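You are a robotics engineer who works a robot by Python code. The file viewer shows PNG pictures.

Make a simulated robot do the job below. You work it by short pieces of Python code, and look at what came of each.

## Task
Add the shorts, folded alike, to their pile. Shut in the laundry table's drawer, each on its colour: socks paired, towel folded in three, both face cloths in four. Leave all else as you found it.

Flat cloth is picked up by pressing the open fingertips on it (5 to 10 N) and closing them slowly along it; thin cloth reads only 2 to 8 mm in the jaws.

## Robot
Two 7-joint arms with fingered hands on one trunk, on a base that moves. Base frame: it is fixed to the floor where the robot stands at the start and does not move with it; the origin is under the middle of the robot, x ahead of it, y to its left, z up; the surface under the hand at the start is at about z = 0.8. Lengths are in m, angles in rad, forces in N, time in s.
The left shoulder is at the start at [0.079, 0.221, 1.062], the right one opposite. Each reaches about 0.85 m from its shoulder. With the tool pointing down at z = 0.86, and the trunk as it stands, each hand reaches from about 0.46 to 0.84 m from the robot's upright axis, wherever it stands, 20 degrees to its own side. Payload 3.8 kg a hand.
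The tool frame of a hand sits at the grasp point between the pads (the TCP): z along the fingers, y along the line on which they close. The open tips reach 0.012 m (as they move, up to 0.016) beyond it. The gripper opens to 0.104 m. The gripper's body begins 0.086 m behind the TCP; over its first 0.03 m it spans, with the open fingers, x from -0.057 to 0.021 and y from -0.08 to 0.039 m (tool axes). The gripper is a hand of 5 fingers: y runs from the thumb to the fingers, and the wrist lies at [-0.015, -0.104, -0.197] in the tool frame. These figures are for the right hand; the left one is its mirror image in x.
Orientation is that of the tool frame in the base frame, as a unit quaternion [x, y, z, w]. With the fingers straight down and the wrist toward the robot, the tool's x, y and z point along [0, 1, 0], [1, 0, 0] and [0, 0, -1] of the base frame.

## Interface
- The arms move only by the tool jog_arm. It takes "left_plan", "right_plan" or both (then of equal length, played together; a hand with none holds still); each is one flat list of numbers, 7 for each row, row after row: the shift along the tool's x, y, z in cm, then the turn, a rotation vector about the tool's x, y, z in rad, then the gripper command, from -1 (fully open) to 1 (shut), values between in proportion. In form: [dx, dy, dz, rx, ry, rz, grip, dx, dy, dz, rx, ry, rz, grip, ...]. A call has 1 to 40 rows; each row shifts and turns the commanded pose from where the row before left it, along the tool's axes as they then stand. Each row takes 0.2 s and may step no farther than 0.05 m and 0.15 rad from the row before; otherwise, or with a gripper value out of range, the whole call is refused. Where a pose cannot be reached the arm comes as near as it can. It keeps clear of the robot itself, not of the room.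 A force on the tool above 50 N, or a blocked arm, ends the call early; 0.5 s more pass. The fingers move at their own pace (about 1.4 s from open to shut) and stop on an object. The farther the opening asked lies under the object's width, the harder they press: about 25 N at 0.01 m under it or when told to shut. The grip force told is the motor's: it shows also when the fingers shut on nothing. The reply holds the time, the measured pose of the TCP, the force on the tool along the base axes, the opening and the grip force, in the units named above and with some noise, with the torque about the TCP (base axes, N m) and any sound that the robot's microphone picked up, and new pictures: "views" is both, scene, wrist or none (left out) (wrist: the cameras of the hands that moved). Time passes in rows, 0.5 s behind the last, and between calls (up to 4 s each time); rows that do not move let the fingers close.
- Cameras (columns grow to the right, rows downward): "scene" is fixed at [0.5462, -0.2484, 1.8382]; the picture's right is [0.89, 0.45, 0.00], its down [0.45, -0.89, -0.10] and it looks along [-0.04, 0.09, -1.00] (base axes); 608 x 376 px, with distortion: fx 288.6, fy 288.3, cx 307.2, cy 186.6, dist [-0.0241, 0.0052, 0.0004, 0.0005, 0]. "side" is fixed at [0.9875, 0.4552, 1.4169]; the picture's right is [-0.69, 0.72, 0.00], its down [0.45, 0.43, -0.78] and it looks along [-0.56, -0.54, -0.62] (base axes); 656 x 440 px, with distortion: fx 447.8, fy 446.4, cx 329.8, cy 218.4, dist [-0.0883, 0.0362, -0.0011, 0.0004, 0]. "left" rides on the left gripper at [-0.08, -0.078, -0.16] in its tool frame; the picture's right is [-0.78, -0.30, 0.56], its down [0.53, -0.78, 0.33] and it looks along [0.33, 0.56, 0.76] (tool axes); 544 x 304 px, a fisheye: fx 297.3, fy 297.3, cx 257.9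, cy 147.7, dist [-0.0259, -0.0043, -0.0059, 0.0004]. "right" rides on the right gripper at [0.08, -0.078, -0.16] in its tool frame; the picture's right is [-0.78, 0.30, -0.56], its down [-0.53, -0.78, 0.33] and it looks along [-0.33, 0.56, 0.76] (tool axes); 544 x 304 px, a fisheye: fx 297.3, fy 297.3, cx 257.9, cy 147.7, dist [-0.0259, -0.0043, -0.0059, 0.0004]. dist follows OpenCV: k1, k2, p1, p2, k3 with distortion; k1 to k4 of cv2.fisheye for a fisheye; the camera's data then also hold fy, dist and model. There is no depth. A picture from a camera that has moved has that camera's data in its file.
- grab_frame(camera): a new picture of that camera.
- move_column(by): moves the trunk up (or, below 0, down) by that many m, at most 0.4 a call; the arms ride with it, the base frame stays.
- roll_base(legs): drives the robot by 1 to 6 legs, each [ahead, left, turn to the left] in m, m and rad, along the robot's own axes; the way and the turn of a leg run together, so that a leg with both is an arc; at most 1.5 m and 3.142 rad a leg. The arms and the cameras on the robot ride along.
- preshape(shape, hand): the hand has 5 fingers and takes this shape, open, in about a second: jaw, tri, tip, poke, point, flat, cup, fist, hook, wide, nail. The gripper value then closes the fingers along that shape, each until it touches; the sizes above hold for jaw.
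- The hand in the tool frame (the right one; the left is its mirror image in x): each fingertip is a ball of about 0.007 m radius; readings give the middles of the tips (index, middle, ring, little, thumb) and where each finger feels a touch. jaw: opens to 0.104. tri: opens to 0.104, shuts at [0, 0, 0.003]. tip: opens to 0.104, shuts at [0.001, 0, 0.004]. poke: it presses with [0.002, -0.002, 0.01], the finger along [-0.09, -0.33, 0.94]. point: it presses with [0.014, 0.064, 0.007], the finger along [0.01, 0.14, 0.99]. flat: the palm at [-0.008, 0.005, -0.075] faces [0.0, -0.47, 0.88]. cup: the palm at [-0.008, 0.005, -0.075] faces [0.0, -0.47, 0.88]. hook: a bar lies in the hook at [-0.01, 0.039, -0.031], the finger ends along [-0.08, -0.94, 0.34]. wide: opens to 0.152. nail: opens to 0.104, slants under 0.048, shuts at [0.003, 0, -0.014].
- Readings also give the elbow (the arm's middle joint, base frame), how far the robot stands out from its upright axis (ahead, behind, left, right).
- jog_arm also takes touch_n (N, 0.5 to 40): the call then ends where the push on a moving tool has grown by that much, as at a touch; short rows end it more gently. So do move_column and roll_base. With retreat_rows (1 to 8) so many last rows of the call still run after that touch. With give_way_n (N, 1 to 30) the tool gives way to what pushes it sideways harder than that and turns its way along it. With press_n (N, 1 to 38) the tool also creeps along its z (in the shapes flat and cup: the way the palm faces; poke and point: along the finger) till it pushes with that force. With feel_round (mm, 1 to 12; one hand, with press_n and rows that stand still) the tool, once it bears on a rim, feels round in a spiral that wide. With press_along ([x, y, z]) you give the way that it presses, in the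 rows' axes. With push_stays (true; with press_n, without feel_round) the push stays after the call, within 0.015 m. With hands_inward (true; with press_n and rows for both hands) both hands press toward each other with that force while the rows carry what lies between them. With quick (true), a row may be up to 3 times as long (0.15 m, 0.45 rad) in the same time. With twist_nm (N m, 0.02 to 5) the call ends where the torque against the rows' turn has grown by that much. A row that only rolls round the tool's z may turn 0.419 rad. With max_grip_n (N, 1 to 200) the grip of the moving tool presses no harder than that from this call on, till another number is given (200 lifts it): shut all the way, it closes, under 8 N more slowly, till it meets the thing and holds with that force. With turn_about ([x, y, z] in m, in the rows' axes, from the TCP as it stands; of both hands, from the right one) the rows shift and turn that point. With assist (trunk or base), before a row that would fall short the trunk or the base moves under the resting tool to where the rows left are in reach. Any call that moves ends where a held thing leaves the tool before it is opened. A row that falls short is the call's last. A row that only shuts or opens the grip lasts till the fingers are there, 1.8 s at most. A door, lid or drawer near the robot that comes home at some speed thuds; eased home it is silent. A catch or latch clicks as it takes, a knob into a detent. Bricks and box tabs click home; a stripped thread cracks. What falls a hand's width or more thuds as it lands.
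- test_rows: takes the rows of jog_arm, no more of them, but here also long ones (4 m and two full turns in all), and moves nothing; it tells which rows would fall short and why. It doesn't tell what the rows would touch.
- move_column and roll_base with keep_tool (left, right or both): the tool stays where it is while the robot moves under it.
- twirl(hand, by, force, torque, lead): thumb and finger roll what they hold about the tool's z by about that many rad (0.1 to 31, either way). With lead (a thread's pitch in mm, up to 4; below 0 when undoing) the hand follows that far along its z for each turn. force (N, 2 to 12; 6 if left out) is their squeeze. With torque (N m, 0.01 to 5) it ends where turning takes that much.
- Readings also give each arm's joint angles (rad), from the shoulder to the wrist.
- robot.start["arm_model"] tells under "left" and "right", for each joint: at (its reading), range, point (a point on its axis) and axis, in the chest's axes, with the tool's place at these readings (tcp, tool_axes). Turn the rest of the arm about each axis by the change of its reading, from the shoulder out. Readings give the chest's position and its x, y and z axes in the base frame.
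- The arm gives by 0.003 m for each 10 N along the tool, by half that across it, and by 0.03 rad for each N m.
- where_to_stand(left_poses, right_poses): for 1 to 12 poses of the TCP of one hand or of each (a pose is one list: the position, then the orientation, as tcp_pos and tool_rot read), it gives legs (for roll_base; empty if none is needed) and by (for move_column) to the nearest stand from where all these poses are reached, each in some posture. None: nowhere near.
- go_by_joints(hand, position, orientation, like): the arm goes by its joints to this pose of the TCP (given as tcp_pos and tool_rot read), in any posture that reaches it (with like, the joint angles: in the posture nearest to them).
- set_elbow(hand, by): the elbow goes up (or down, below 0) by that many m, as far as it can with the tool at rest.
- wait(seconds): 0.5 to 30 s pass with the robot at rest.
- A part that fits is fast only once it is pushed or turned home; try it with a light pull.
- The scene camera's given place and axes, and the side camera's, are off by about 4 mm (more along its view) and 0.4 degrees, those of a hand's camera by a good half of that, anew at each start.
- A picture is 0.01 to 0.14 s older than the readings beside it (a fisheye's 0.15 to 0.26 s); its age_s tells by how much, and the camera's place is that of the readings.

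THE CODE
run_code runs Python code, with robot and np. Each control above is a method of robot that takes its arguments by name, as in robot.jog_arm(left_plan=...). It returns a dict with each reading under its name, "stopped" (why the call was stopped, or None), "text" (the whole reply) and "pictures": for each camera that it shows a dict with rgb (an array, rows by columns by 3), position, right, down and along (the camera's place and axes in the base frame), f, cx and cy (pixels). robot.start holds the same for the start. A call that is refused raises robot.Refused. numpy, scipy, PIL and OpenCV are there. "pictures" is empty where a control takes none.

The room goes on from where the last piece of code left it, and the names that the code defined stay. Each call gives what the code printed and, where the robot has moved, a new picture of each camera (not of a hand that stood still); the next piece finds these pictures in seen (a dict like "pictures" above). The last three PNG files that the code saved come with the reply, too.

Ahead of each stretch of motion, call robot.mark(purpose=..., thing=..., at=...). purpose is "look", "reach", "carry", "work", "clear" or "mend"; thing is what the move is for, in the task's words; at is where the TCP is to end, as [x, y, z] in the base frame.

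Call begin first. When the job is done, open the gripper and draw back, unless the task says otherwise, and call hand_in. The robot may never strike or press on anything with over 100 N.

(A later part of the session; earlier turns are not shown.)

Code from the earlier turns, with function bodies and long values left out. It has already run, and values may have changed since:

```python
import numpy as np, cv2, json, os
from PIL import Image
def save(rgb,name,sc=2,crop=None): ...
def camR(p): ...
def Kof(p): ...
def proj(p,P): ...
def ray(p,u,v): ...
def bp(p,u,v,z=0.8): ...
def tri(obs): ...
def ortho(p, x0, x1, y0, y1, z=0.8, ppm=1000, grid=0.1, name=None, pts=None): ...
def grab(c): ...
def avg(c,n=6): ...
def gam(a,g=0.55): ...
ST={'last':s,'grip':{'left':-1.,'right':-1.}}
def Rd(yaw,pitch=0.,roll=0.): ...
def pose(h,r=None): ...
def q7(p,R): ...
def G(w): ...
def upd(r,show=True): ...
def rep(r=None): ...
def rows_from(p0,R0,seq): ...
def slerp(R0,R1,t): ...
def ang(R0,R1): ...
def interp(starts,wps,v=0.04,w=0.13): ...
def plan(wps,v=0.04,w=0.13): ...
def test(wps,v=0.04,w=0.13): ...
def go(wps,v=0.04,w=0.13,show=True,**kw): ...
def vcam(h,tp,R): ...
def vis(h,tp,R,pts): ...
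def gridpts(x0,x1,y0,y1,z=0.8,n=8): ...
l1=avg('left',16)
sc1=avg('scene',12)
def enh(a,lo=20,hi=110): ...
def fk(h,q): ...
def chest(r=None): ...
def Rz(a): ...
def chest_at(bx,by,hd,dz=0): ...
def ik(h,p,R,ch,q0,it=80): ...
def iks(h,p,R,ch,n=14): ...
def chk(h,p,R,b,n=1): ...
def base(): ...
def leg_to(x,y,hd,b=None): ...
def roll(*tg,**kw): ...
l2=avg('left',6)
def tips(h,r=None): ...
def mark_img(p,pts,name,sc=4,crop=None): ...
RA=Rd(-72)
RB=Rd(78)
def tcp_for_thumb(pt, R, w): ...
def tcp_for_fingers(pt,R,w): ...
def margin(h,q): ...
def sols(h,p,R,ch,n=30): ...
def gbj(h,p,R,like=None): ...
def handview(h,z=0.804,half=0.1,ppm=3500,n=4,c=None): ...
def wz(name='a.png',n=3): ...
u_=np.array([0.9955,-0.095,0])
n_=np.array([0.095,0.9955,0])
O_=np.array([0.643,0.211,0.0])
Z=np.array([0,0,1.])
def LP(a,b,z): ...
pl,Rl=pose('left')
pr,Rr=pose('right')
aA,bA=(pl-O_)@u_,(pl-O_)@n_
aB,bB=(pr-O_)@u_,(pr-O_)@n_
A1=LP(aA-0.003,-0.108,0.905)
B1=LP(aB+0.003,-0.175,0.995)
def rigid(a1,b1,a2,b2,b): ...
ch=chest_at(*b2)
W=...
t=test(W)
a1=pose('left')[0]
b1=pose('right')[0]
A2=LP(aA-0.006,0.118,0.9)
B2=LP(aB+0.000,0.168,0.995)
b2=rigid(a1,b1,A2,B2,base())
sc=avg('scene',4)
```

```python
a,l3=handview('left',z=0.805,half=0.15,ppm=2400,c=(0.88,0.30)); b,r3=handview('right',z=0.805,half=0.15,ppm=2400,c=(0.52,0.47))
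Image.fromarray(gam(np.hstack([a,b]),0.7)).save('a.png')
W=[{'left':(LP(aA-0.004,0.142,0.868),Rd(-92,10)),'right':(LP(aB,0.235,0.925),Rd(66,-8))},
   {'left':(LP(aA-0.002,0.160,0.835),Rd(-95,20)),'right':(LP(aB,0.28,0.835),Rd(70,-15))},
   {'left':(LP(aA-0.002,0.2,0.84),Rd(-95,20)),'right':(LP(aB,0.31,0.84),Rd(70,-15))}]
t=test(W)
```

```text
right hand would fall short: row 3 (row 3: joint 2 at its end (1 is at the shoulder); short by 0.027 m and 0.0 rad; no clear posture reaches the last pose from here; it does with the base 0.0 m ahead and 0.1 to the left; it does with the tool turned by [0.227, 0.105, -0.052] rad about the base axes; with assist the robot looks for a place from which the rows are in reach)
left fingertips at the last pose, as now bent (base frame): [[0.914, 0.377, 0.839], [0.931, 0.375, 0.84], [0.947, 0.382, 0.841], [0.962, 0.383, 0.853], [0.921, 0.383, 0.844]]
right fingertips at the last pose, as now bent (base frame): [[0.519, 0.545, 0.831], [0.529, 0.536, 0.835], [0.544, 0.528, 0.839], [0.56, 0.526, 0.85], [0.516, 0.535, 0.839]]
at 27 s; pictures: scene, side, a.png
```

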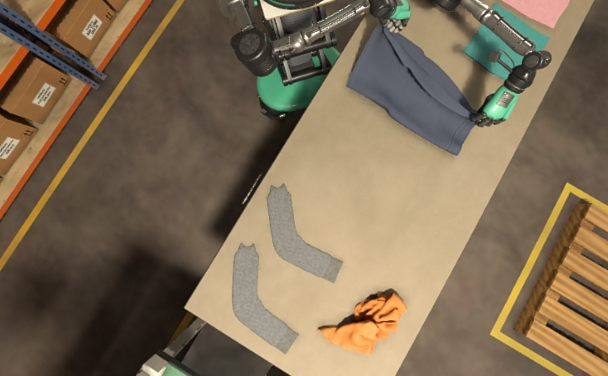

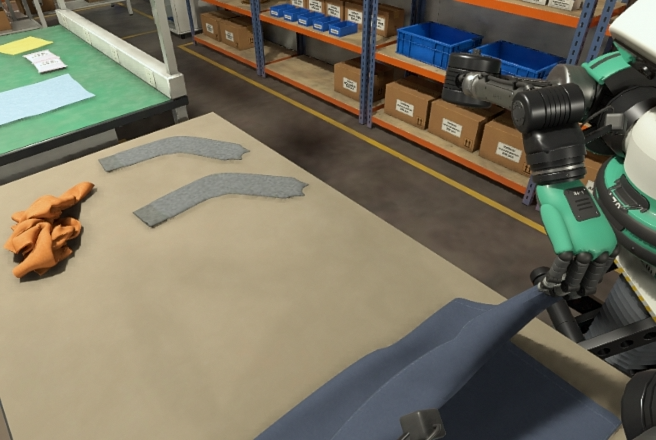

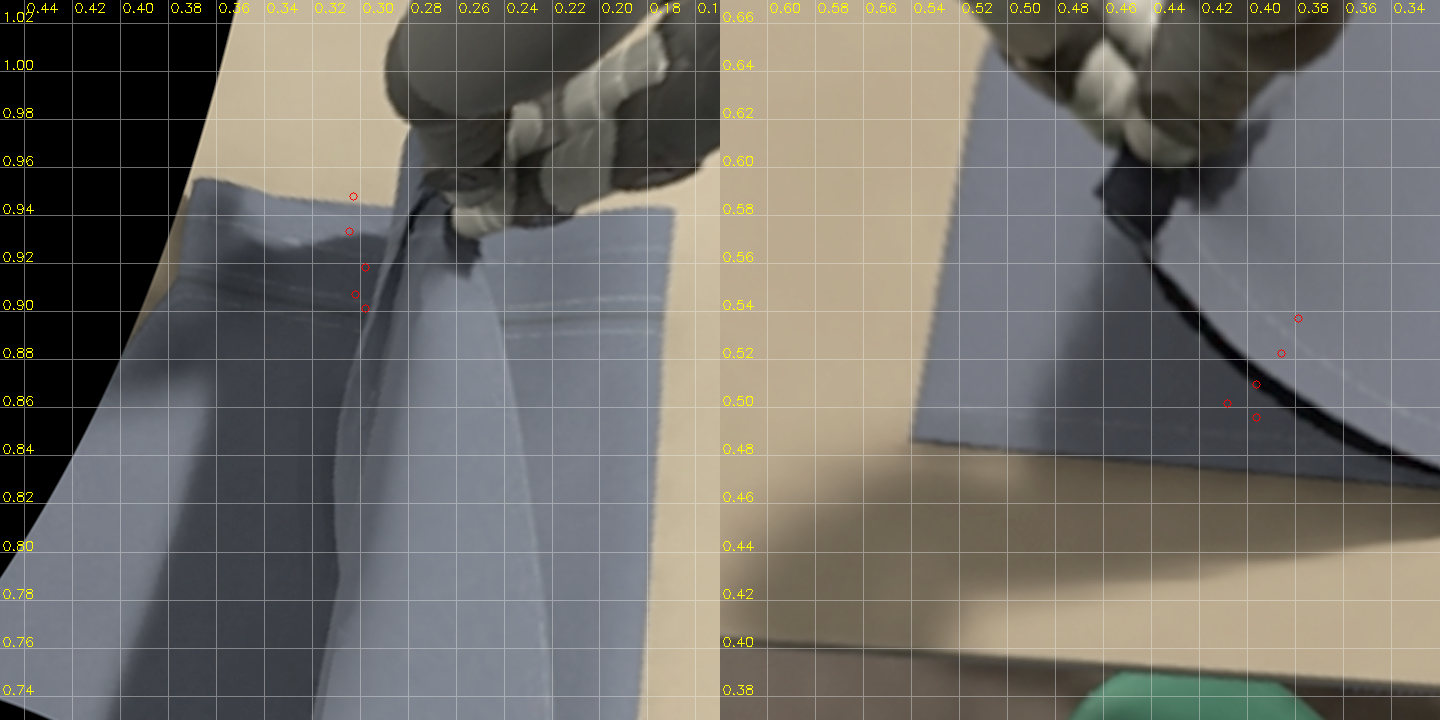

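```python
W=[{'left':(LP(aA-0.004,0.142,0.868),Rd(-92,10)),'right':(LP(aB,0.235,0.925),Rd(66,-4))},
   {'left':(LP(aA-0.002,0.160,0.836),Rd(-95,20)),'right':(LP(aB,0.283,0.836),Rd(72,-8))}]
t=test(W)
if 'every row' in t['text']:
    r=go(W,v=0.022)
    wz('b.png')
    sc=avg('scene',4)
    ortho(sc,0.35,1.0,-0.05,0.65,z=0.81,ppm=1500,grid=0.05,name='a.png',pts=[pose('left')[0],pose('right')[0]])
```

```text
every row is in reach
left fingertips at the last pose, as now bent (base frame): [[0.911, 0.338, 0.835], [0.927, 0.335, 0.836], [0.943, 0.342, 0.837], [0.958, 0.343, 0.849], [0.917, 0.343, 0.84]]
right fingertips at the last pose, as now bent (base frame): [[0.516, 0.519, 0.829], [0.527, 0.51, 0.832], [0.541, 0.502, 0.835], [0.557, 0.5, 0.847], [0.514, 0.508, 0.835]]
t 29.4 stopped: None base [0.1253, 0.49, -0.807] chest [0.1558, 0.4641, 1.0718]
  left [0.9159 0.3464 0.8365] yaw -94.8 z [-0.03 -0.34 -0.94] F [-0.3, 0.1, -0.8] w 0.001 gf 25.4 elb [0.6251, 0.5937, 0.9922]
  right [0.5148 0.5076 0.8356] yaw 71.7 z [-0.04 -0.13 -0.99] F [0.1, -0.3, 0.9] w 0.0014 gf 25.0 elb [0.2955, 0.1761, 1.0573]
   | left joints allow a turn about the tool's z of: [0.0, -3.142]
   | right joints allow a turn about the tool's z of: [0.873, -0.175]
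at 30 s; pictures: scene, right, left, side, b.png, a.png
```

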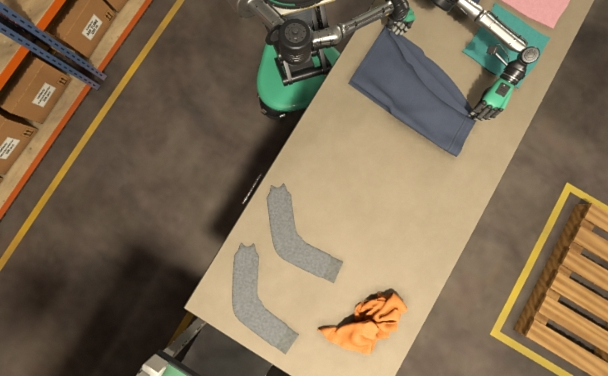

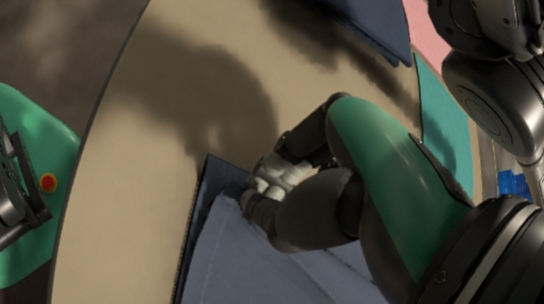

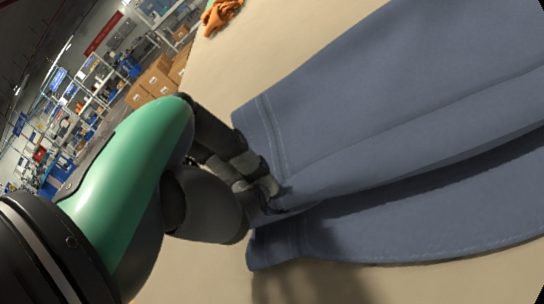

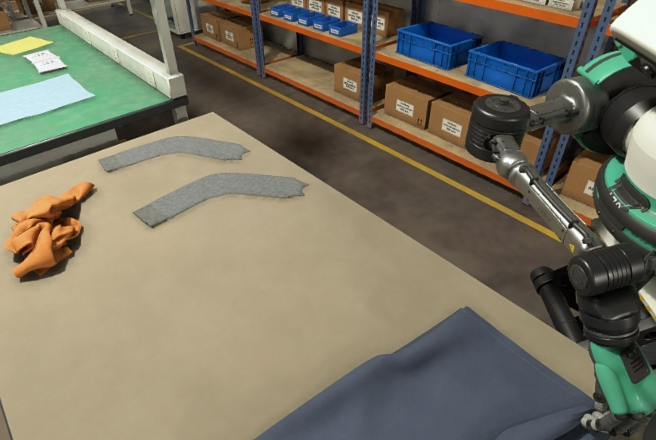

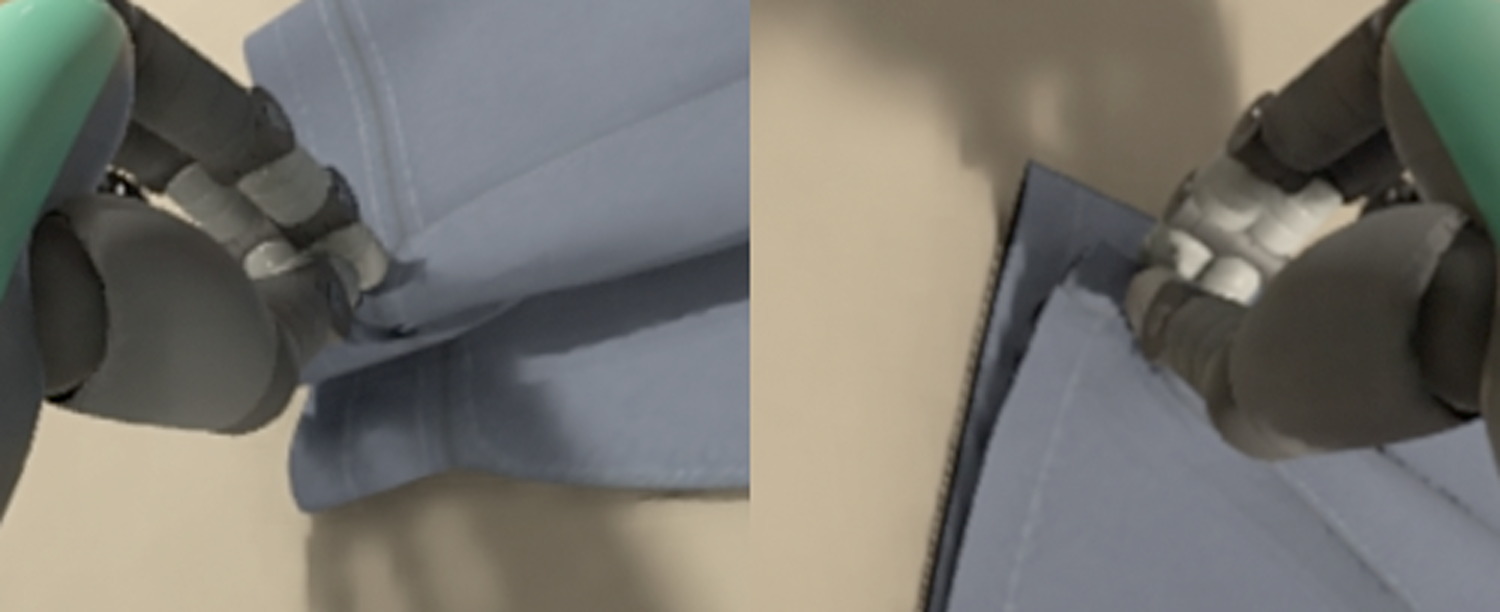

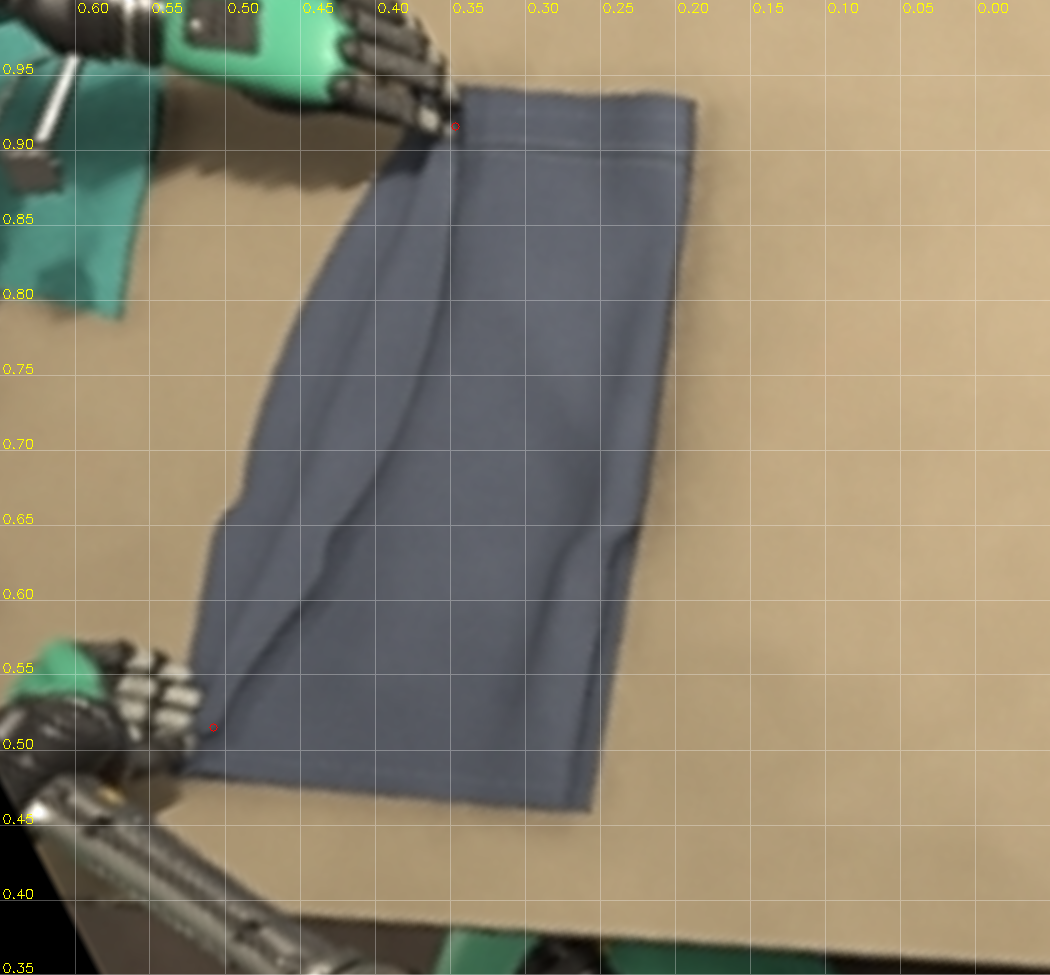

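```python
robot.mark(purpose='clear',thing='shorts',at=[0.91,0.38,0.89])
pl,Rl=pose('left');pr,Rr=pose('right')
W=[{'left':(pl+[0,0.0,-0.006],),'right':(pr+[-0.001,-0.009,-0.007],),'n':2},
   {'left':(pl+[0,0.012,-0.004],None,G(0.04)),'right':(pr+[0,-0.003,-0.004],Rd(72,-4),G(0.04)),'n':4},
   {'left':(pl+[0,0.035,0.015],),'right':(pr+[0,0.0,0.02],),'n':2},
   {'left':(pl+[-0.005,0.05,0.06],Rd(-85,10)),'right':(pr+[0,-0.02,0.07],Rd(65,0)),'n':2}]
r=go(W)
wz('b.png')
sc=avg('scene',4)
ortho(sc,0.35,1.0,-0.05,0.65,z=0.81,ppm=1500,grid=0.05,name='a.png',pts=[pose('left')[0],pose('right')[0]])
```

```text
t 33.1 stopped: None base [0.1253, 0.49, -0.807] chest [0.1567, 0.4632, 1.0701]
  left [0.9129 0.398  0.8985] yaw -85.0 z [ 0.01 -0.17 -0.98] F [-0.2, 0.2, 0.1] w 0.0388 gf 0.1 elb [0.6197, 0.661, 1.0059]
  right [0.5147 0.4859 0.904 ] yaw 65.0 z [ 0. -0. -1.] F [-0.7, -0.2, 0.2] w 0.0386 gf 0.1 elb [0.272, 0.1319, 1.0845]
   | left joints allow a turn about the tool's z of: [0.349, -3.142]
   | right joints allow a turn about the tool's z of: [1.047, -0.698]
at 33 s; pictures: scene, right, left, side, b.png, a.png
```

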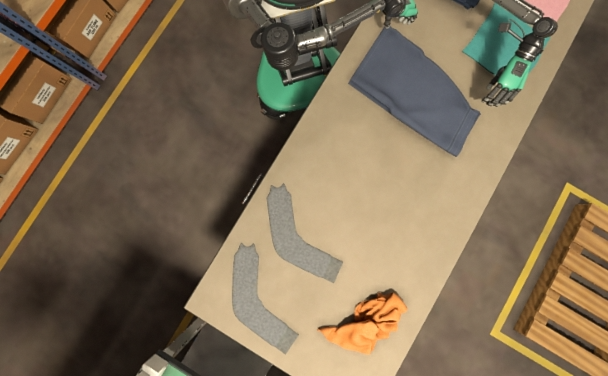

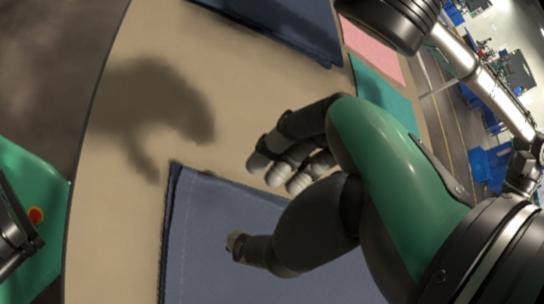

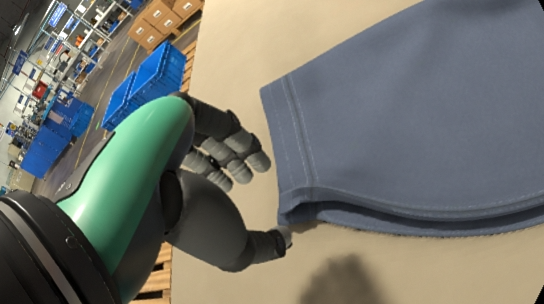

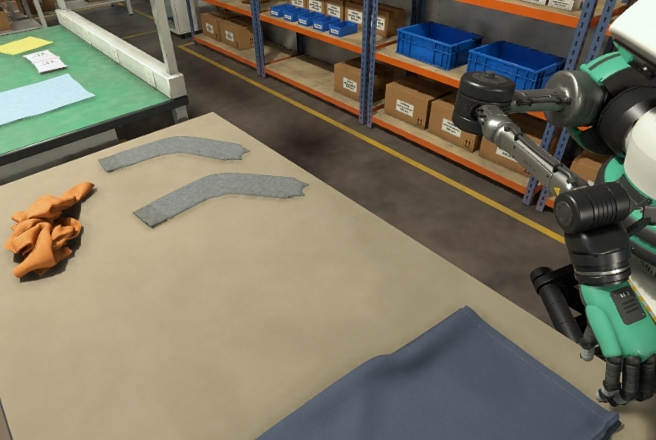

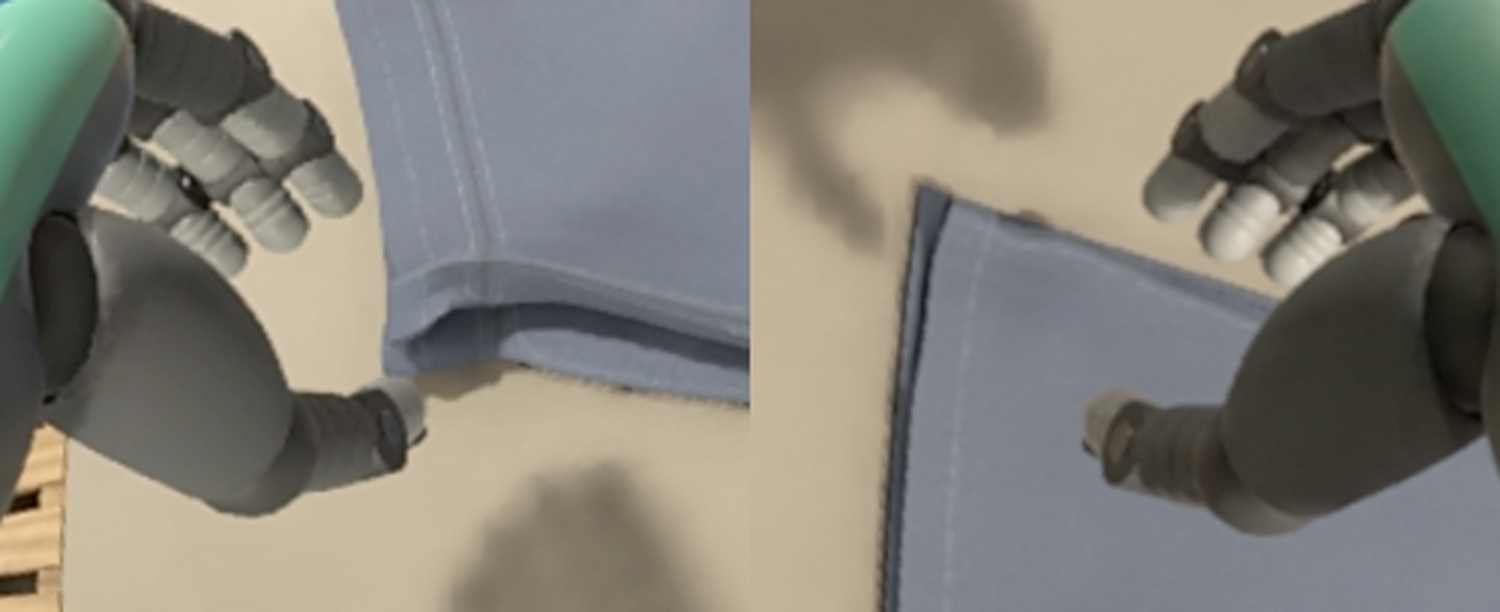

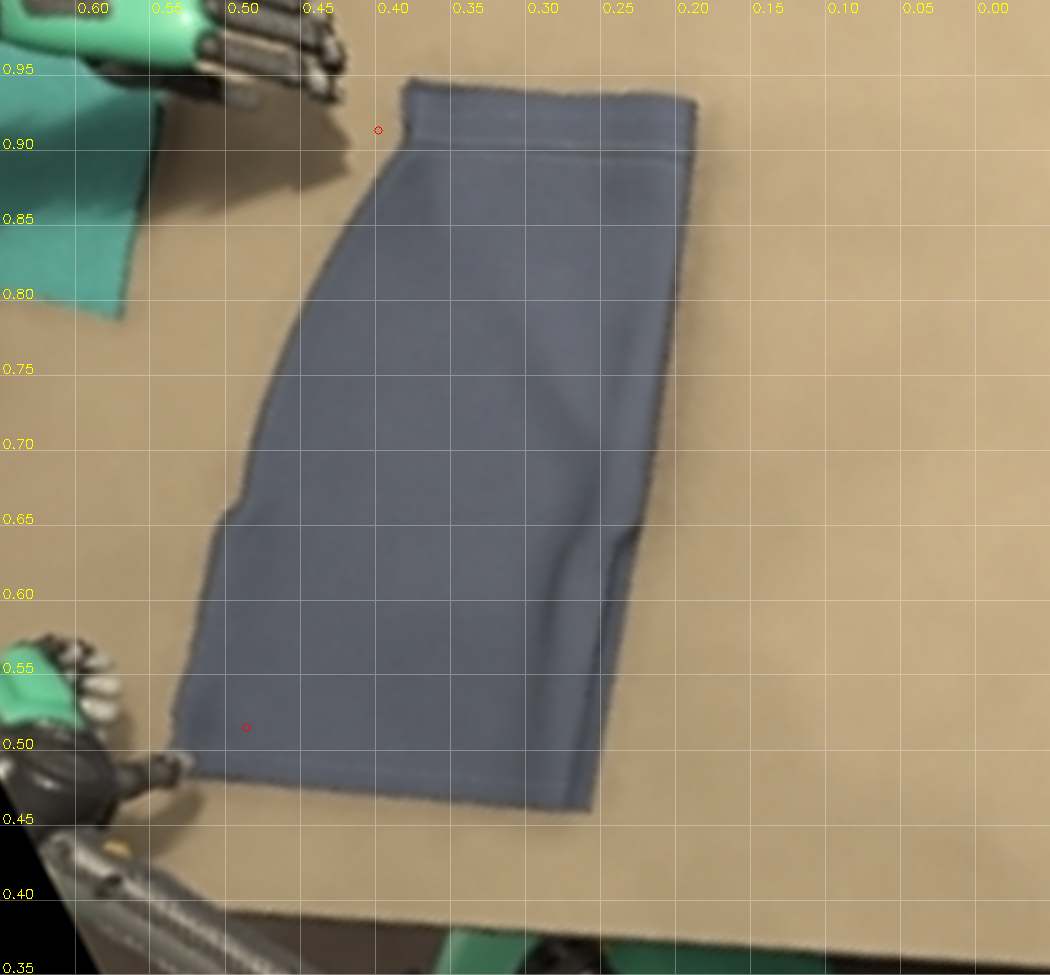

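```python
r4=avg('right',8); l4=avg('left',4); sc4=avg('scene',8)
print('top corner',tri([(sc1,473.0-.5,7.5-.5),(l1,280+1155/7-.5,80+505/7-.5)]))
print('low corner',tri([(sc1,467.8-.5,9.2-.5),(l1,280+1130/7-.5,80+595/7-.5)]))
save(enh(r4['rgb'],10,130),'a.png',6,(170,0,400,110))
for z in(0.82,0.83,0.84):
    print(z,[bp(l1,280+u/7-.5,80+v/7-.5,z)[:2].round(3) for u,v in((228,1195),(112,703),(228,430),(690,90),(1155,505))])
save(enh(r3['rgb'],10,130),'b.png',6,(150,0,380,110))
```

```text
top corner (array([0.7394, 0.6888, 0.8838]), array([0.0028, 0.0028]))
low corner (array([0.7301, 0.6968, 0.8596]), array([0.0028, 0.0028]))
0.82 [array([0.494, 0.759]), array([0.518, 0.959]), array([0.597, 1.047]), array([0.796, 1.03 ]), array([0.768, 0.749])]
0.83 [array([0.497, 0.75 ]), array([0.521, 0.944]), array([0.597, 1.03 ]), array([0.791, 1.013]), array([0.764, 0.74 ])]
0.84 [array([0.5  , 0.741]), array([0.523, 0.929]), array([0.598, 1.013]), array([0.786, 0.996]), array([0.76 , 0.731])]
at 33 s; pictures: a.png, b.png
```

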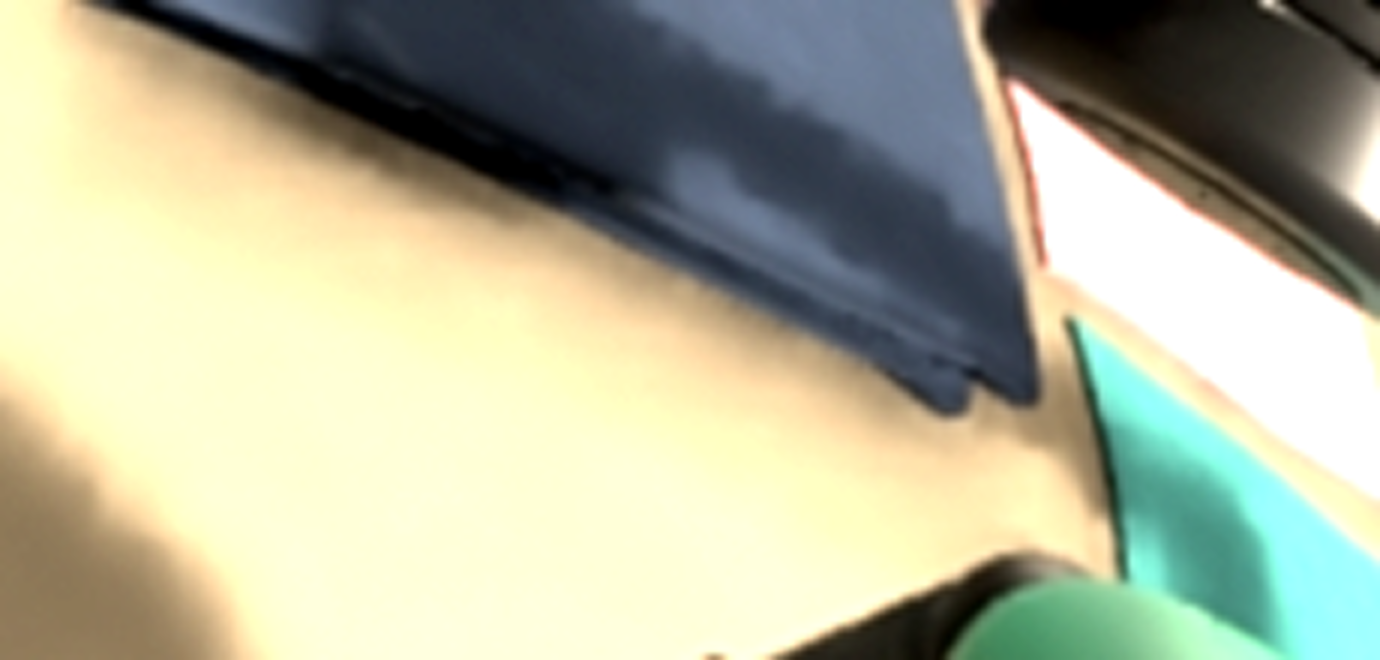

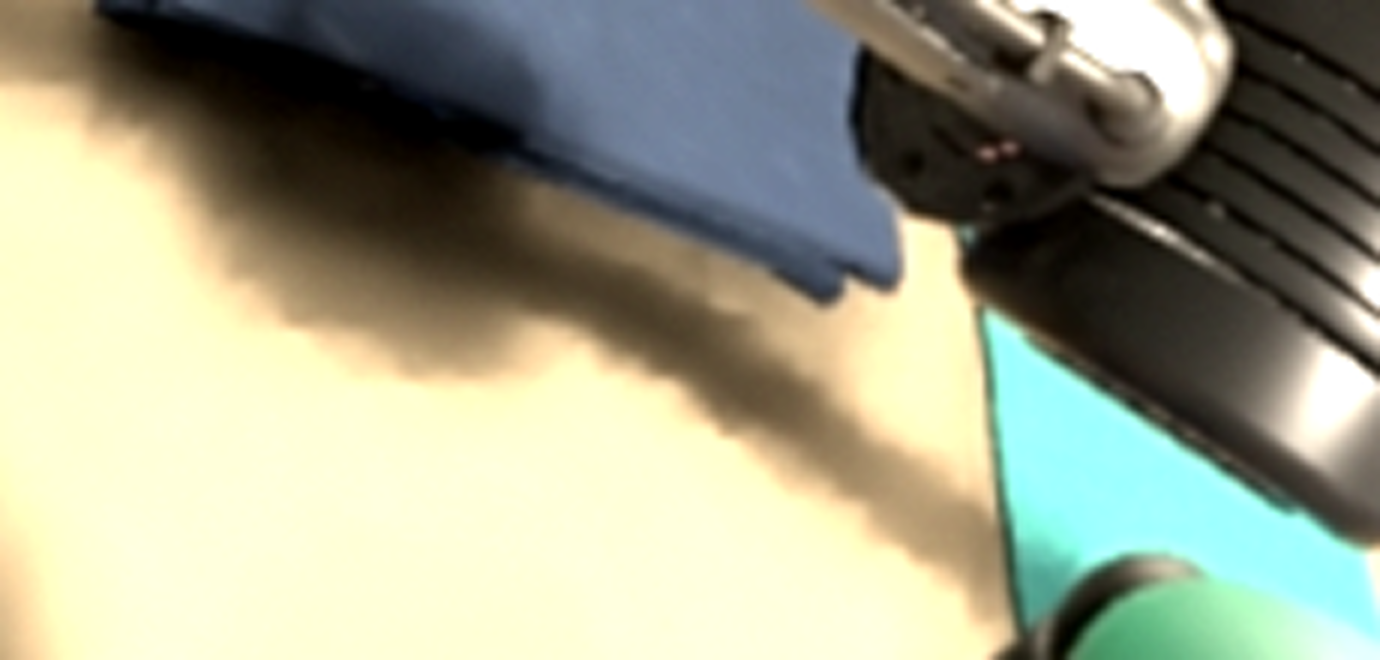

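```python
print('top',tri([(sc1,472.5,7.0),(l1,280+1155/7-.5,80+505/7-.5),(r3,150+895/6-.5,283/6-.5),(r4,170+1032/6-.5,398/6-.5)]))
print('top hand',tri([(l1,280+1155/7-.5,80+505/7-.5),(r3,150+895/6-.5,283/6-.5),(r4,170+1032/6-.5,398/6-.5)]))
print('low',tri([(sc1,467.3,8.7),(l1,280+1130/7-.5,80+595/7-.5),(r3,150+825/6-.5,303/6-.5),(r4,170+957/6-.5,412/6-.5)]))
print('waist',tri([(l1,280+228/7-.5,80+1195/7-.5),(r3,150+100/6-.5,15/6-.5)]))
print('teal',tri([(sc1,430+650/10-.5,20/10-.5),(l1,1255/2.8-.5,330/2.8-.5),(r4,170+1068/6-.5,316/6-.5)]))
for z in(0.85,0.86,0.87,0.88):
    print(z,[bp(l1,280+u/7-.5,80+v/7-.5,z)[:2].round(3) for u,v in((228,1195),(112,703),(228,430),(690,90),(1155,505))])
save(enh(l2['rgb'],10,130),'a.png',6,(100,180,300,304))
```

```text
top (array([0.7548, 0.7388, 0.8303]), array([0.0057, 0.0083, 0.0032, 0.0008]))
top hand (array([0.7672, 0.7509, 0.8195]), array([0.0017, 0.0036, 0.0027]))
low (array([0.7426, 0.7409, 0.8102]), array([0.0047, 0.007 , 0.0048, 0.0023]))
waist (array([0.4841, 0.786 , 0.7895]), array([0.0009, 0.0009]))
teal (array([0.8258, 0.8168, 0.8097]), array([0.0057, 0.0078, 0.0029]))
0.85 [array([0.504, 0.732]), array([0.526, 0.915]), array([0.598, 0.996]), array([0.781, 0.98 ]), array([0.755, 0.722])]
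0.86 [array([0.507, 0.723]), array([0.529, 0.9  ]), array([0.599, 0.979]), array([0.776, 0.963]), array([0.751, 0.714])]
0.87 [array([0.51 , 0.714]), array([0.531, 0.886]), array([0.599, 0.962]), array([0.771, 0.947]), array([0.747, 0.705])]
0.88 [array([0.514, 0.704]), array([0.534, 0.871]), array([0.6  , 0.945]), array([0.766, 0.93 ]), array([0.743, 0.696])]
at 33 s; pictures: a.png
```

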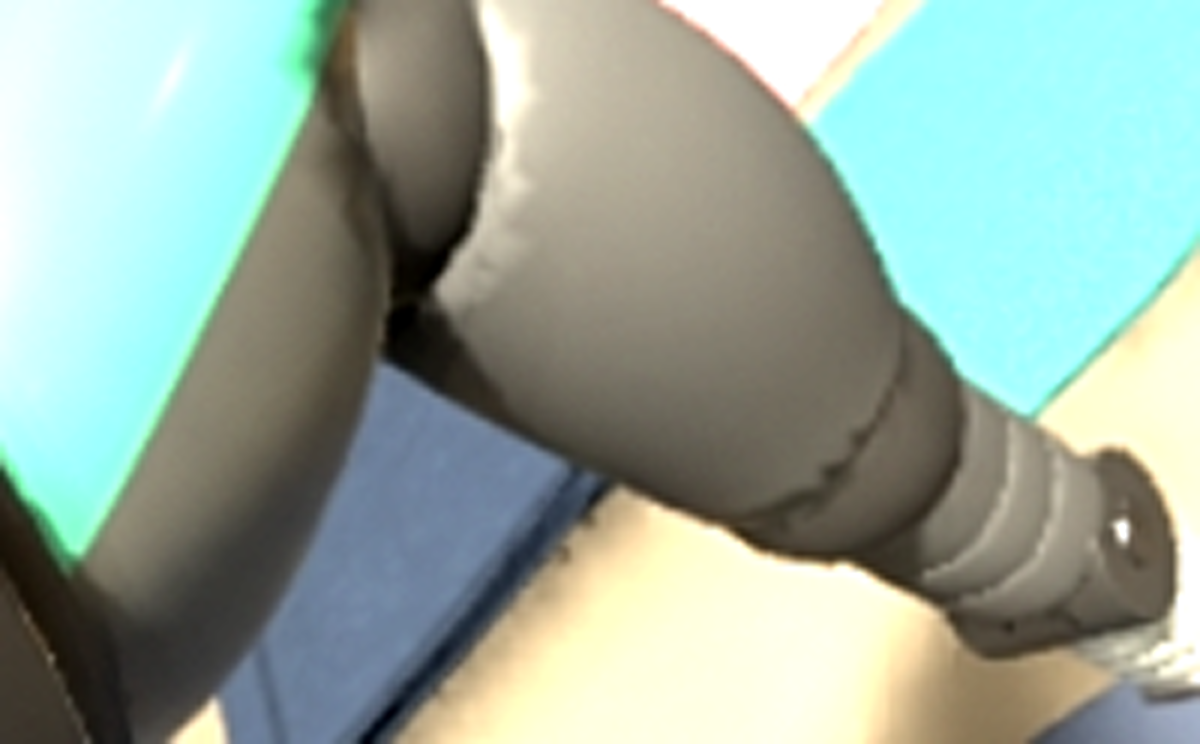

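```python
bG=(0.165,0.29,-3)
RL=Rd(-33);RR=Rd(25)
gl=np.array([0.93,0.345,0.815]);gr=np.array([0.922,0.225,0.815])
for h,p,R in(('left',gl,RL),('right',gr,RR)):
    q,e,pts=ik(h,p,R,chest_at(*bG),ST['last'][h+'_joint angles']);print(h,q.round(2),round(e,4),pts[3],pts[5])
robot.mark(purpose='reach',thing='shorts, waistband',at=list(gl))
r=roll(bG)
sc=avg('scene',4)
```

```text
left [ 1.53  0.21 -0.99  0.7   1.09 -1.03 -0.17] 0.0001 [0.5421 0.5288 0.9954] [0.8505 0.4145 1.0122]
right [ 1.76  0.09 -1.66  0.59  1.61 -0.83  0.02] 0.0002 [0.5264 0.0525 1.0427] [0.8335 0.1673 1.0122]
t 35.9 stopped: None base [0.1743, 0.2883, -0.045] chest [0.2126, 0.2877, 1.0696]
  left [0.8073 0.7599 0.8975] yaw -41.7 z [ 0.13 -0.12 -0.99] F [0.1, -0.9, 0.6] w 0.0388 gf 0.0 elb [0.4152, 0.7506, 1.0023]
  right [0.4563 0.5489 0.903 ] yaw 108.6 z [ 0.  0. -1.] F [0.3, -0.5, 0.4] w 0.0386 gf 0.1 elb [0.5262, 0.1284, 1.0845]
at 36 s; pictures: scene, right, left, side
```

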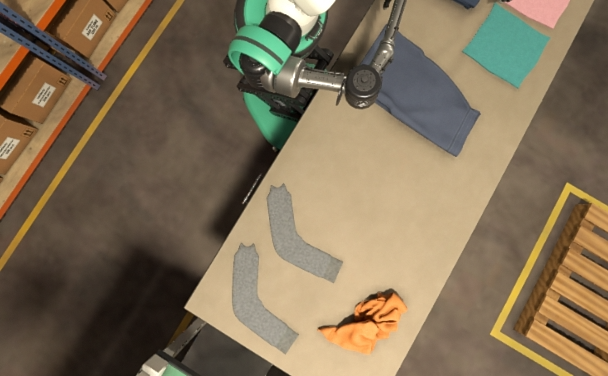

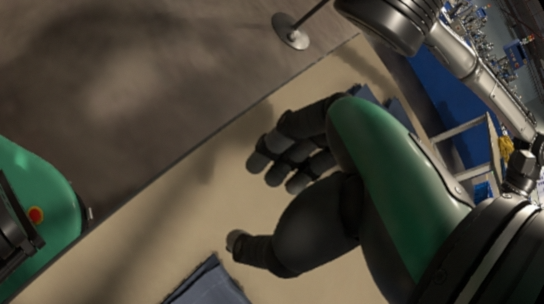

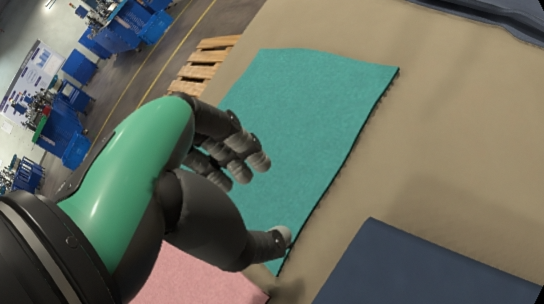

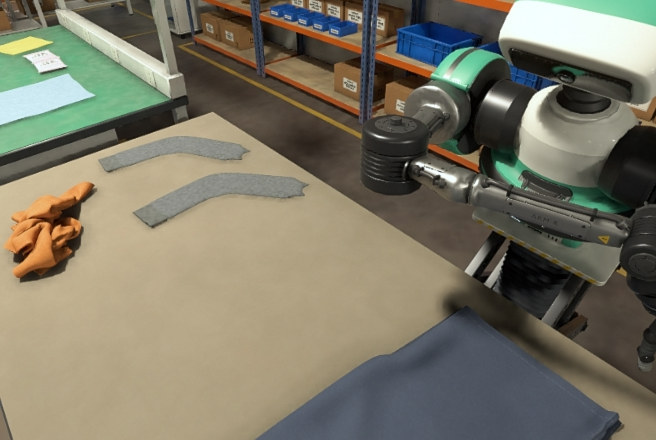

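```python
l5=avg('left',6)
print('pile corner',tri([(l1,280+1155/7-.5,80+500/7-.5),(r3,150+895/6-.5,283/6-.5),(r4,170+1032/6-.5,398/6-.5),(l5,370,217)]))
print('teal near right',tri([(l5,399,67),(l1,1483/2.8-.5,568/2.8-.5)]))
RL=Rd(-30,-3);RR=Rd(22,-3);w0=0.055
gl=np.array([0.927,0.347,0.85]);gr=np.array([0.918,0.222,0.85])
W=[{'left':((0.87,0.55,0.91),Rd(-36,3),G(0.05)),'right':((0.68,0.33,0.93),Rd(62),G(0.05))},
   {'left':((0.915,0.39,0.88),Rd(-31,0),G(w0)),'right':((0.88,0.225,0.89),Rd(27),G(w0))},
   {'left':(gl,RL),'right':(gr,RR)}]
t=test(W+[{'left':(gl+[0,0,-0.04],),'right':(gr+[0,0,-0.04],)}])
if 'every row' in t['text']:
    r=go(W)
    print(ST['last']['left_joint angles'],ST['last']['right_joint angles'])
    a,l3=handview('left',z=0.81); b,r3b=handview('right',z=0.81)
    Image.fromarray(gam(np.hstack([a,b]),0.7)).save('a.png')
```

```text
pile corner (array([0.7589, 0.7393, 0.83  ]), array([0.0055, 0.0062, 0.0024, 0.0045]))
teal near right (array([0.7953, 0.5732, 0.8089]), array([0.0013, 0.0013]))
every row is in reach
left fingertips at the last pose, as now bent (base frame): [[0.947, 0.328, 0.806], [0.956, 0.343, 0.806], [0.964, 0.356, 0.81], [0.974, 0.369, 0.821], [0.903, 0.36, 0.809]]
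right fingertips at the last pose, as now bent (base frame): [[0.94, 0.239, 0.805], [0.947, 0.223, 0.805], [0.954, 0.209, 0.809], [0.961, 0.195, 0.821], [0.892, 0.213, 0.809]]
t 40.5 stopped: None base [0.1742, 0.2885, -0.045] chest [0.2125, 0.2878, 1.0697]
  left [0.9259 0.3474 0.8488] yaw -30.1 z [-0.04  0.02 -1.  ] F [-0.4, -0.2, -0.2] w 0.0538 gf 0.0 elb [0.5499, 0.5314, 1.011]
  right [0.9171 0.2225 0.8502] yaw 22.0 z [-0.05 -0.02 -1.  ] F [0.5, 0.5, 0.2] w 0.0539 gf 0.1 elb [0.5348, 0.0445, 1.0592]
   | left joints allow a turn about the tool's z of: [0.175, -1.222]
   | right joints allow a turn about the tool's z of: [0.873, -0.175]
[1.587, 0.208, -0.977, 0.74, 1.052, -1.148, -0.073] [1.82, 0.127, -1.614, 0.667, 1.534, -0.956, 0.133]
at 41 s; pictures: scene, right, left, side, a.png
```

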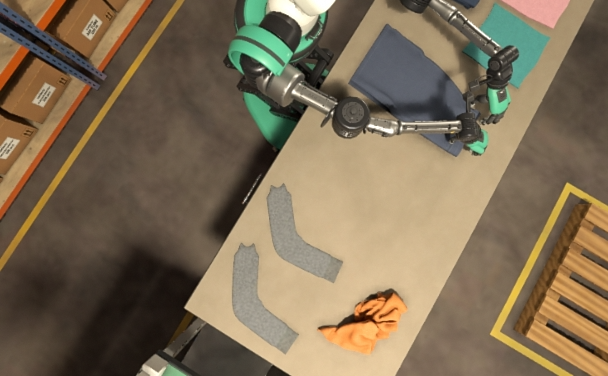

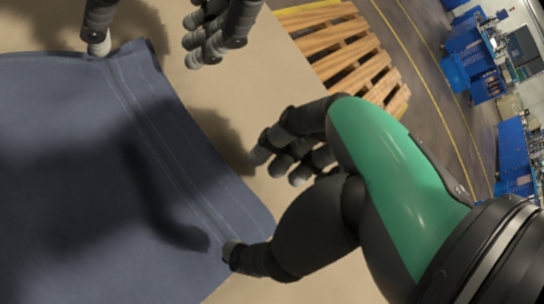

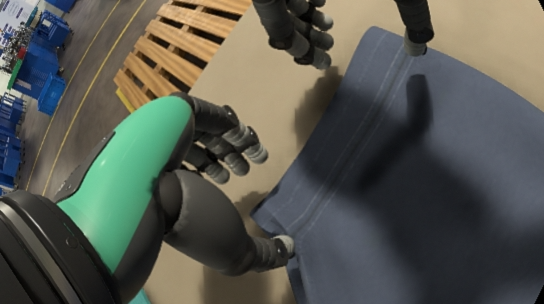

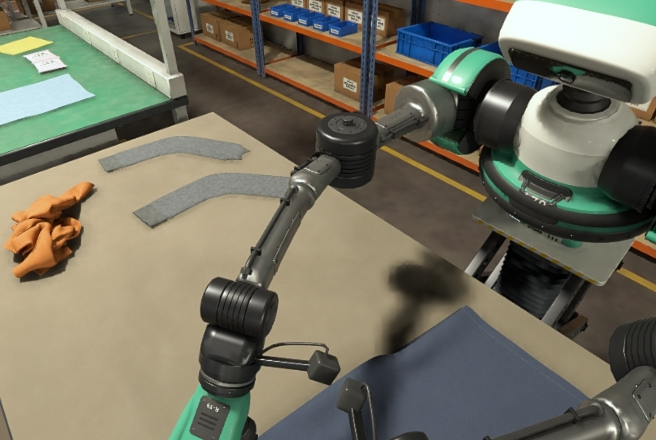

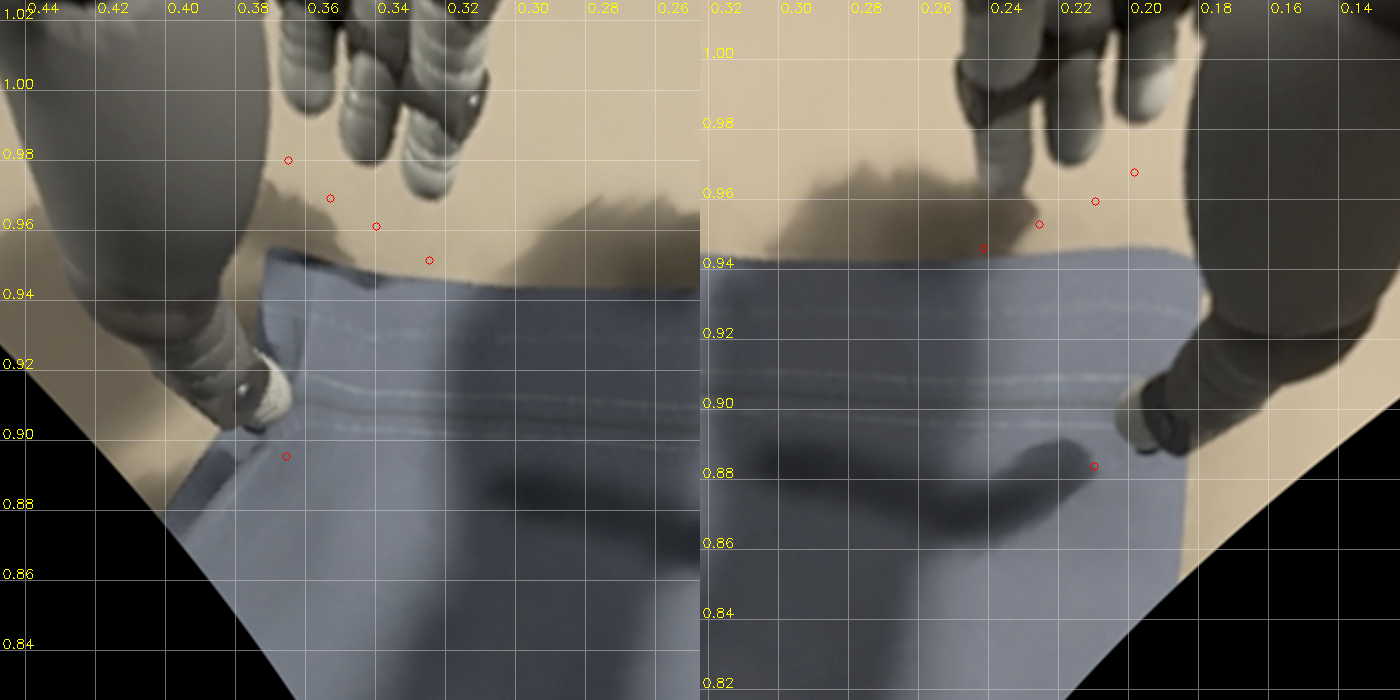

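```python
pl,_=pose('left');pr,_=pose('right')
gl=np.array([pl[0]+0.004,pl[1]-0.006,0.828]);gr=np.array([pr[0]+0.005,pr[1]-0.005,0.83])
r=go([{'left':(gl,RL),'right':(gr,RR),'n':2},{'left':(None,),'right':(None,),'n':9}],press_n=8)
L=ST['last'];print(L['left_torque'],L['right_torque'])
pl,_=pose('left');pr,_=pose('right')
hy=lambda R:np.array([R[0,1],R[1,1],0])
r=go([{'left':(None,),'right':(None,),'n':1},{'left':(pl-hy(RL)*0.022,None,1),'right':(pr-hy(RR)*0.022,None,1),'n':10},{'left':(None,),'right':(None,),'n':2}],press_n=8)
L=ST['last'];print(L['left_torque'],L['right_torque'],L['left_fingertips'],L['right_fingertips'])
wz()
```

```text
t 43.0 stopped: None base [0.1742, 0.2885, -0.045] chest [0.2083, 0.2872, 1.0701]
  left [0.9286 0.3423 0.813 ] yaw -30.1 z [-0.04  0.03 -1.  ] F [1.3, 0.5, 6.5] w 0.0552 gf 0.0 elb [0.548, 0.5151, 1.001]
  right [0.9214 0.2178 0.8129] yaw 22.1 z [-0.04 -0.02 -1.  ] F [0.7, -1.0, 7.9] w 0.0545 gf 0.0 elb [0.5326, 0.0537, 1.0416]
   | left_touch: [[-0.0106, 0.037, 0.0124], [0.0064, 0.0339, 0.0115], -, -, -]
   | right_touch: [[0.0089, 0.0365, 0.0116], -, -, -, -]
   | left joints allow a turn about the tool's z of: [0.175, -1.047]
   | right joints allow a turn about the tool's z of: [0.698, -0.175]
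[0.06, 0.07, 0.01] [0.05, -0.04, 0.03]
t 46.1 stopped: None base [0.1742, 0.2884, -0.045] chest [0.2082, 0.2868, 1.0702]
  left [0.9091 0.3482 0.8148] yaw -30.4 z [-0.04  0.02 -1.  ] F [0.7, -4.8, 7.1] w 0.0082 gf 24.9 elb [0.5381, 0.5517, 0.9824]
  right [0.9012 0.2129 0.8134] yaw 22.0 z [-0.04 -0.02 -1.  ] F [0.8, 4.8, 9.2] w 0.0089 gf 24.9 elb [0.5277, 0.0102, 1.0423]
   | left joints allow a turn about the tool's z of: [0.349, -1.222]
   | right joints allow a turn about the tool's z of: [1.047, -0.349]
[-0.06, -0.02, -0.04] [0.11, -0.05, 0.02] [[-0.0057, 0.0133, 0.004], [0.012, 0.0123, 0.0026], [0.0278, 0.007, 0.0002], [0.0419, 0.0087, -0.0117], [-0.0023, -0.0005, -0.0012]] [[0.0071, 0.0144, 0.0043], [-0.0117, 0.0109, 0.0031], [-0.028, 0.0069, 0.0008], [-0.0424, 0.0095, -0.0126], [0.0023, 0.0004, -0.0008]]
at 46 s; pictures: scene, right, left, side, a.png
```

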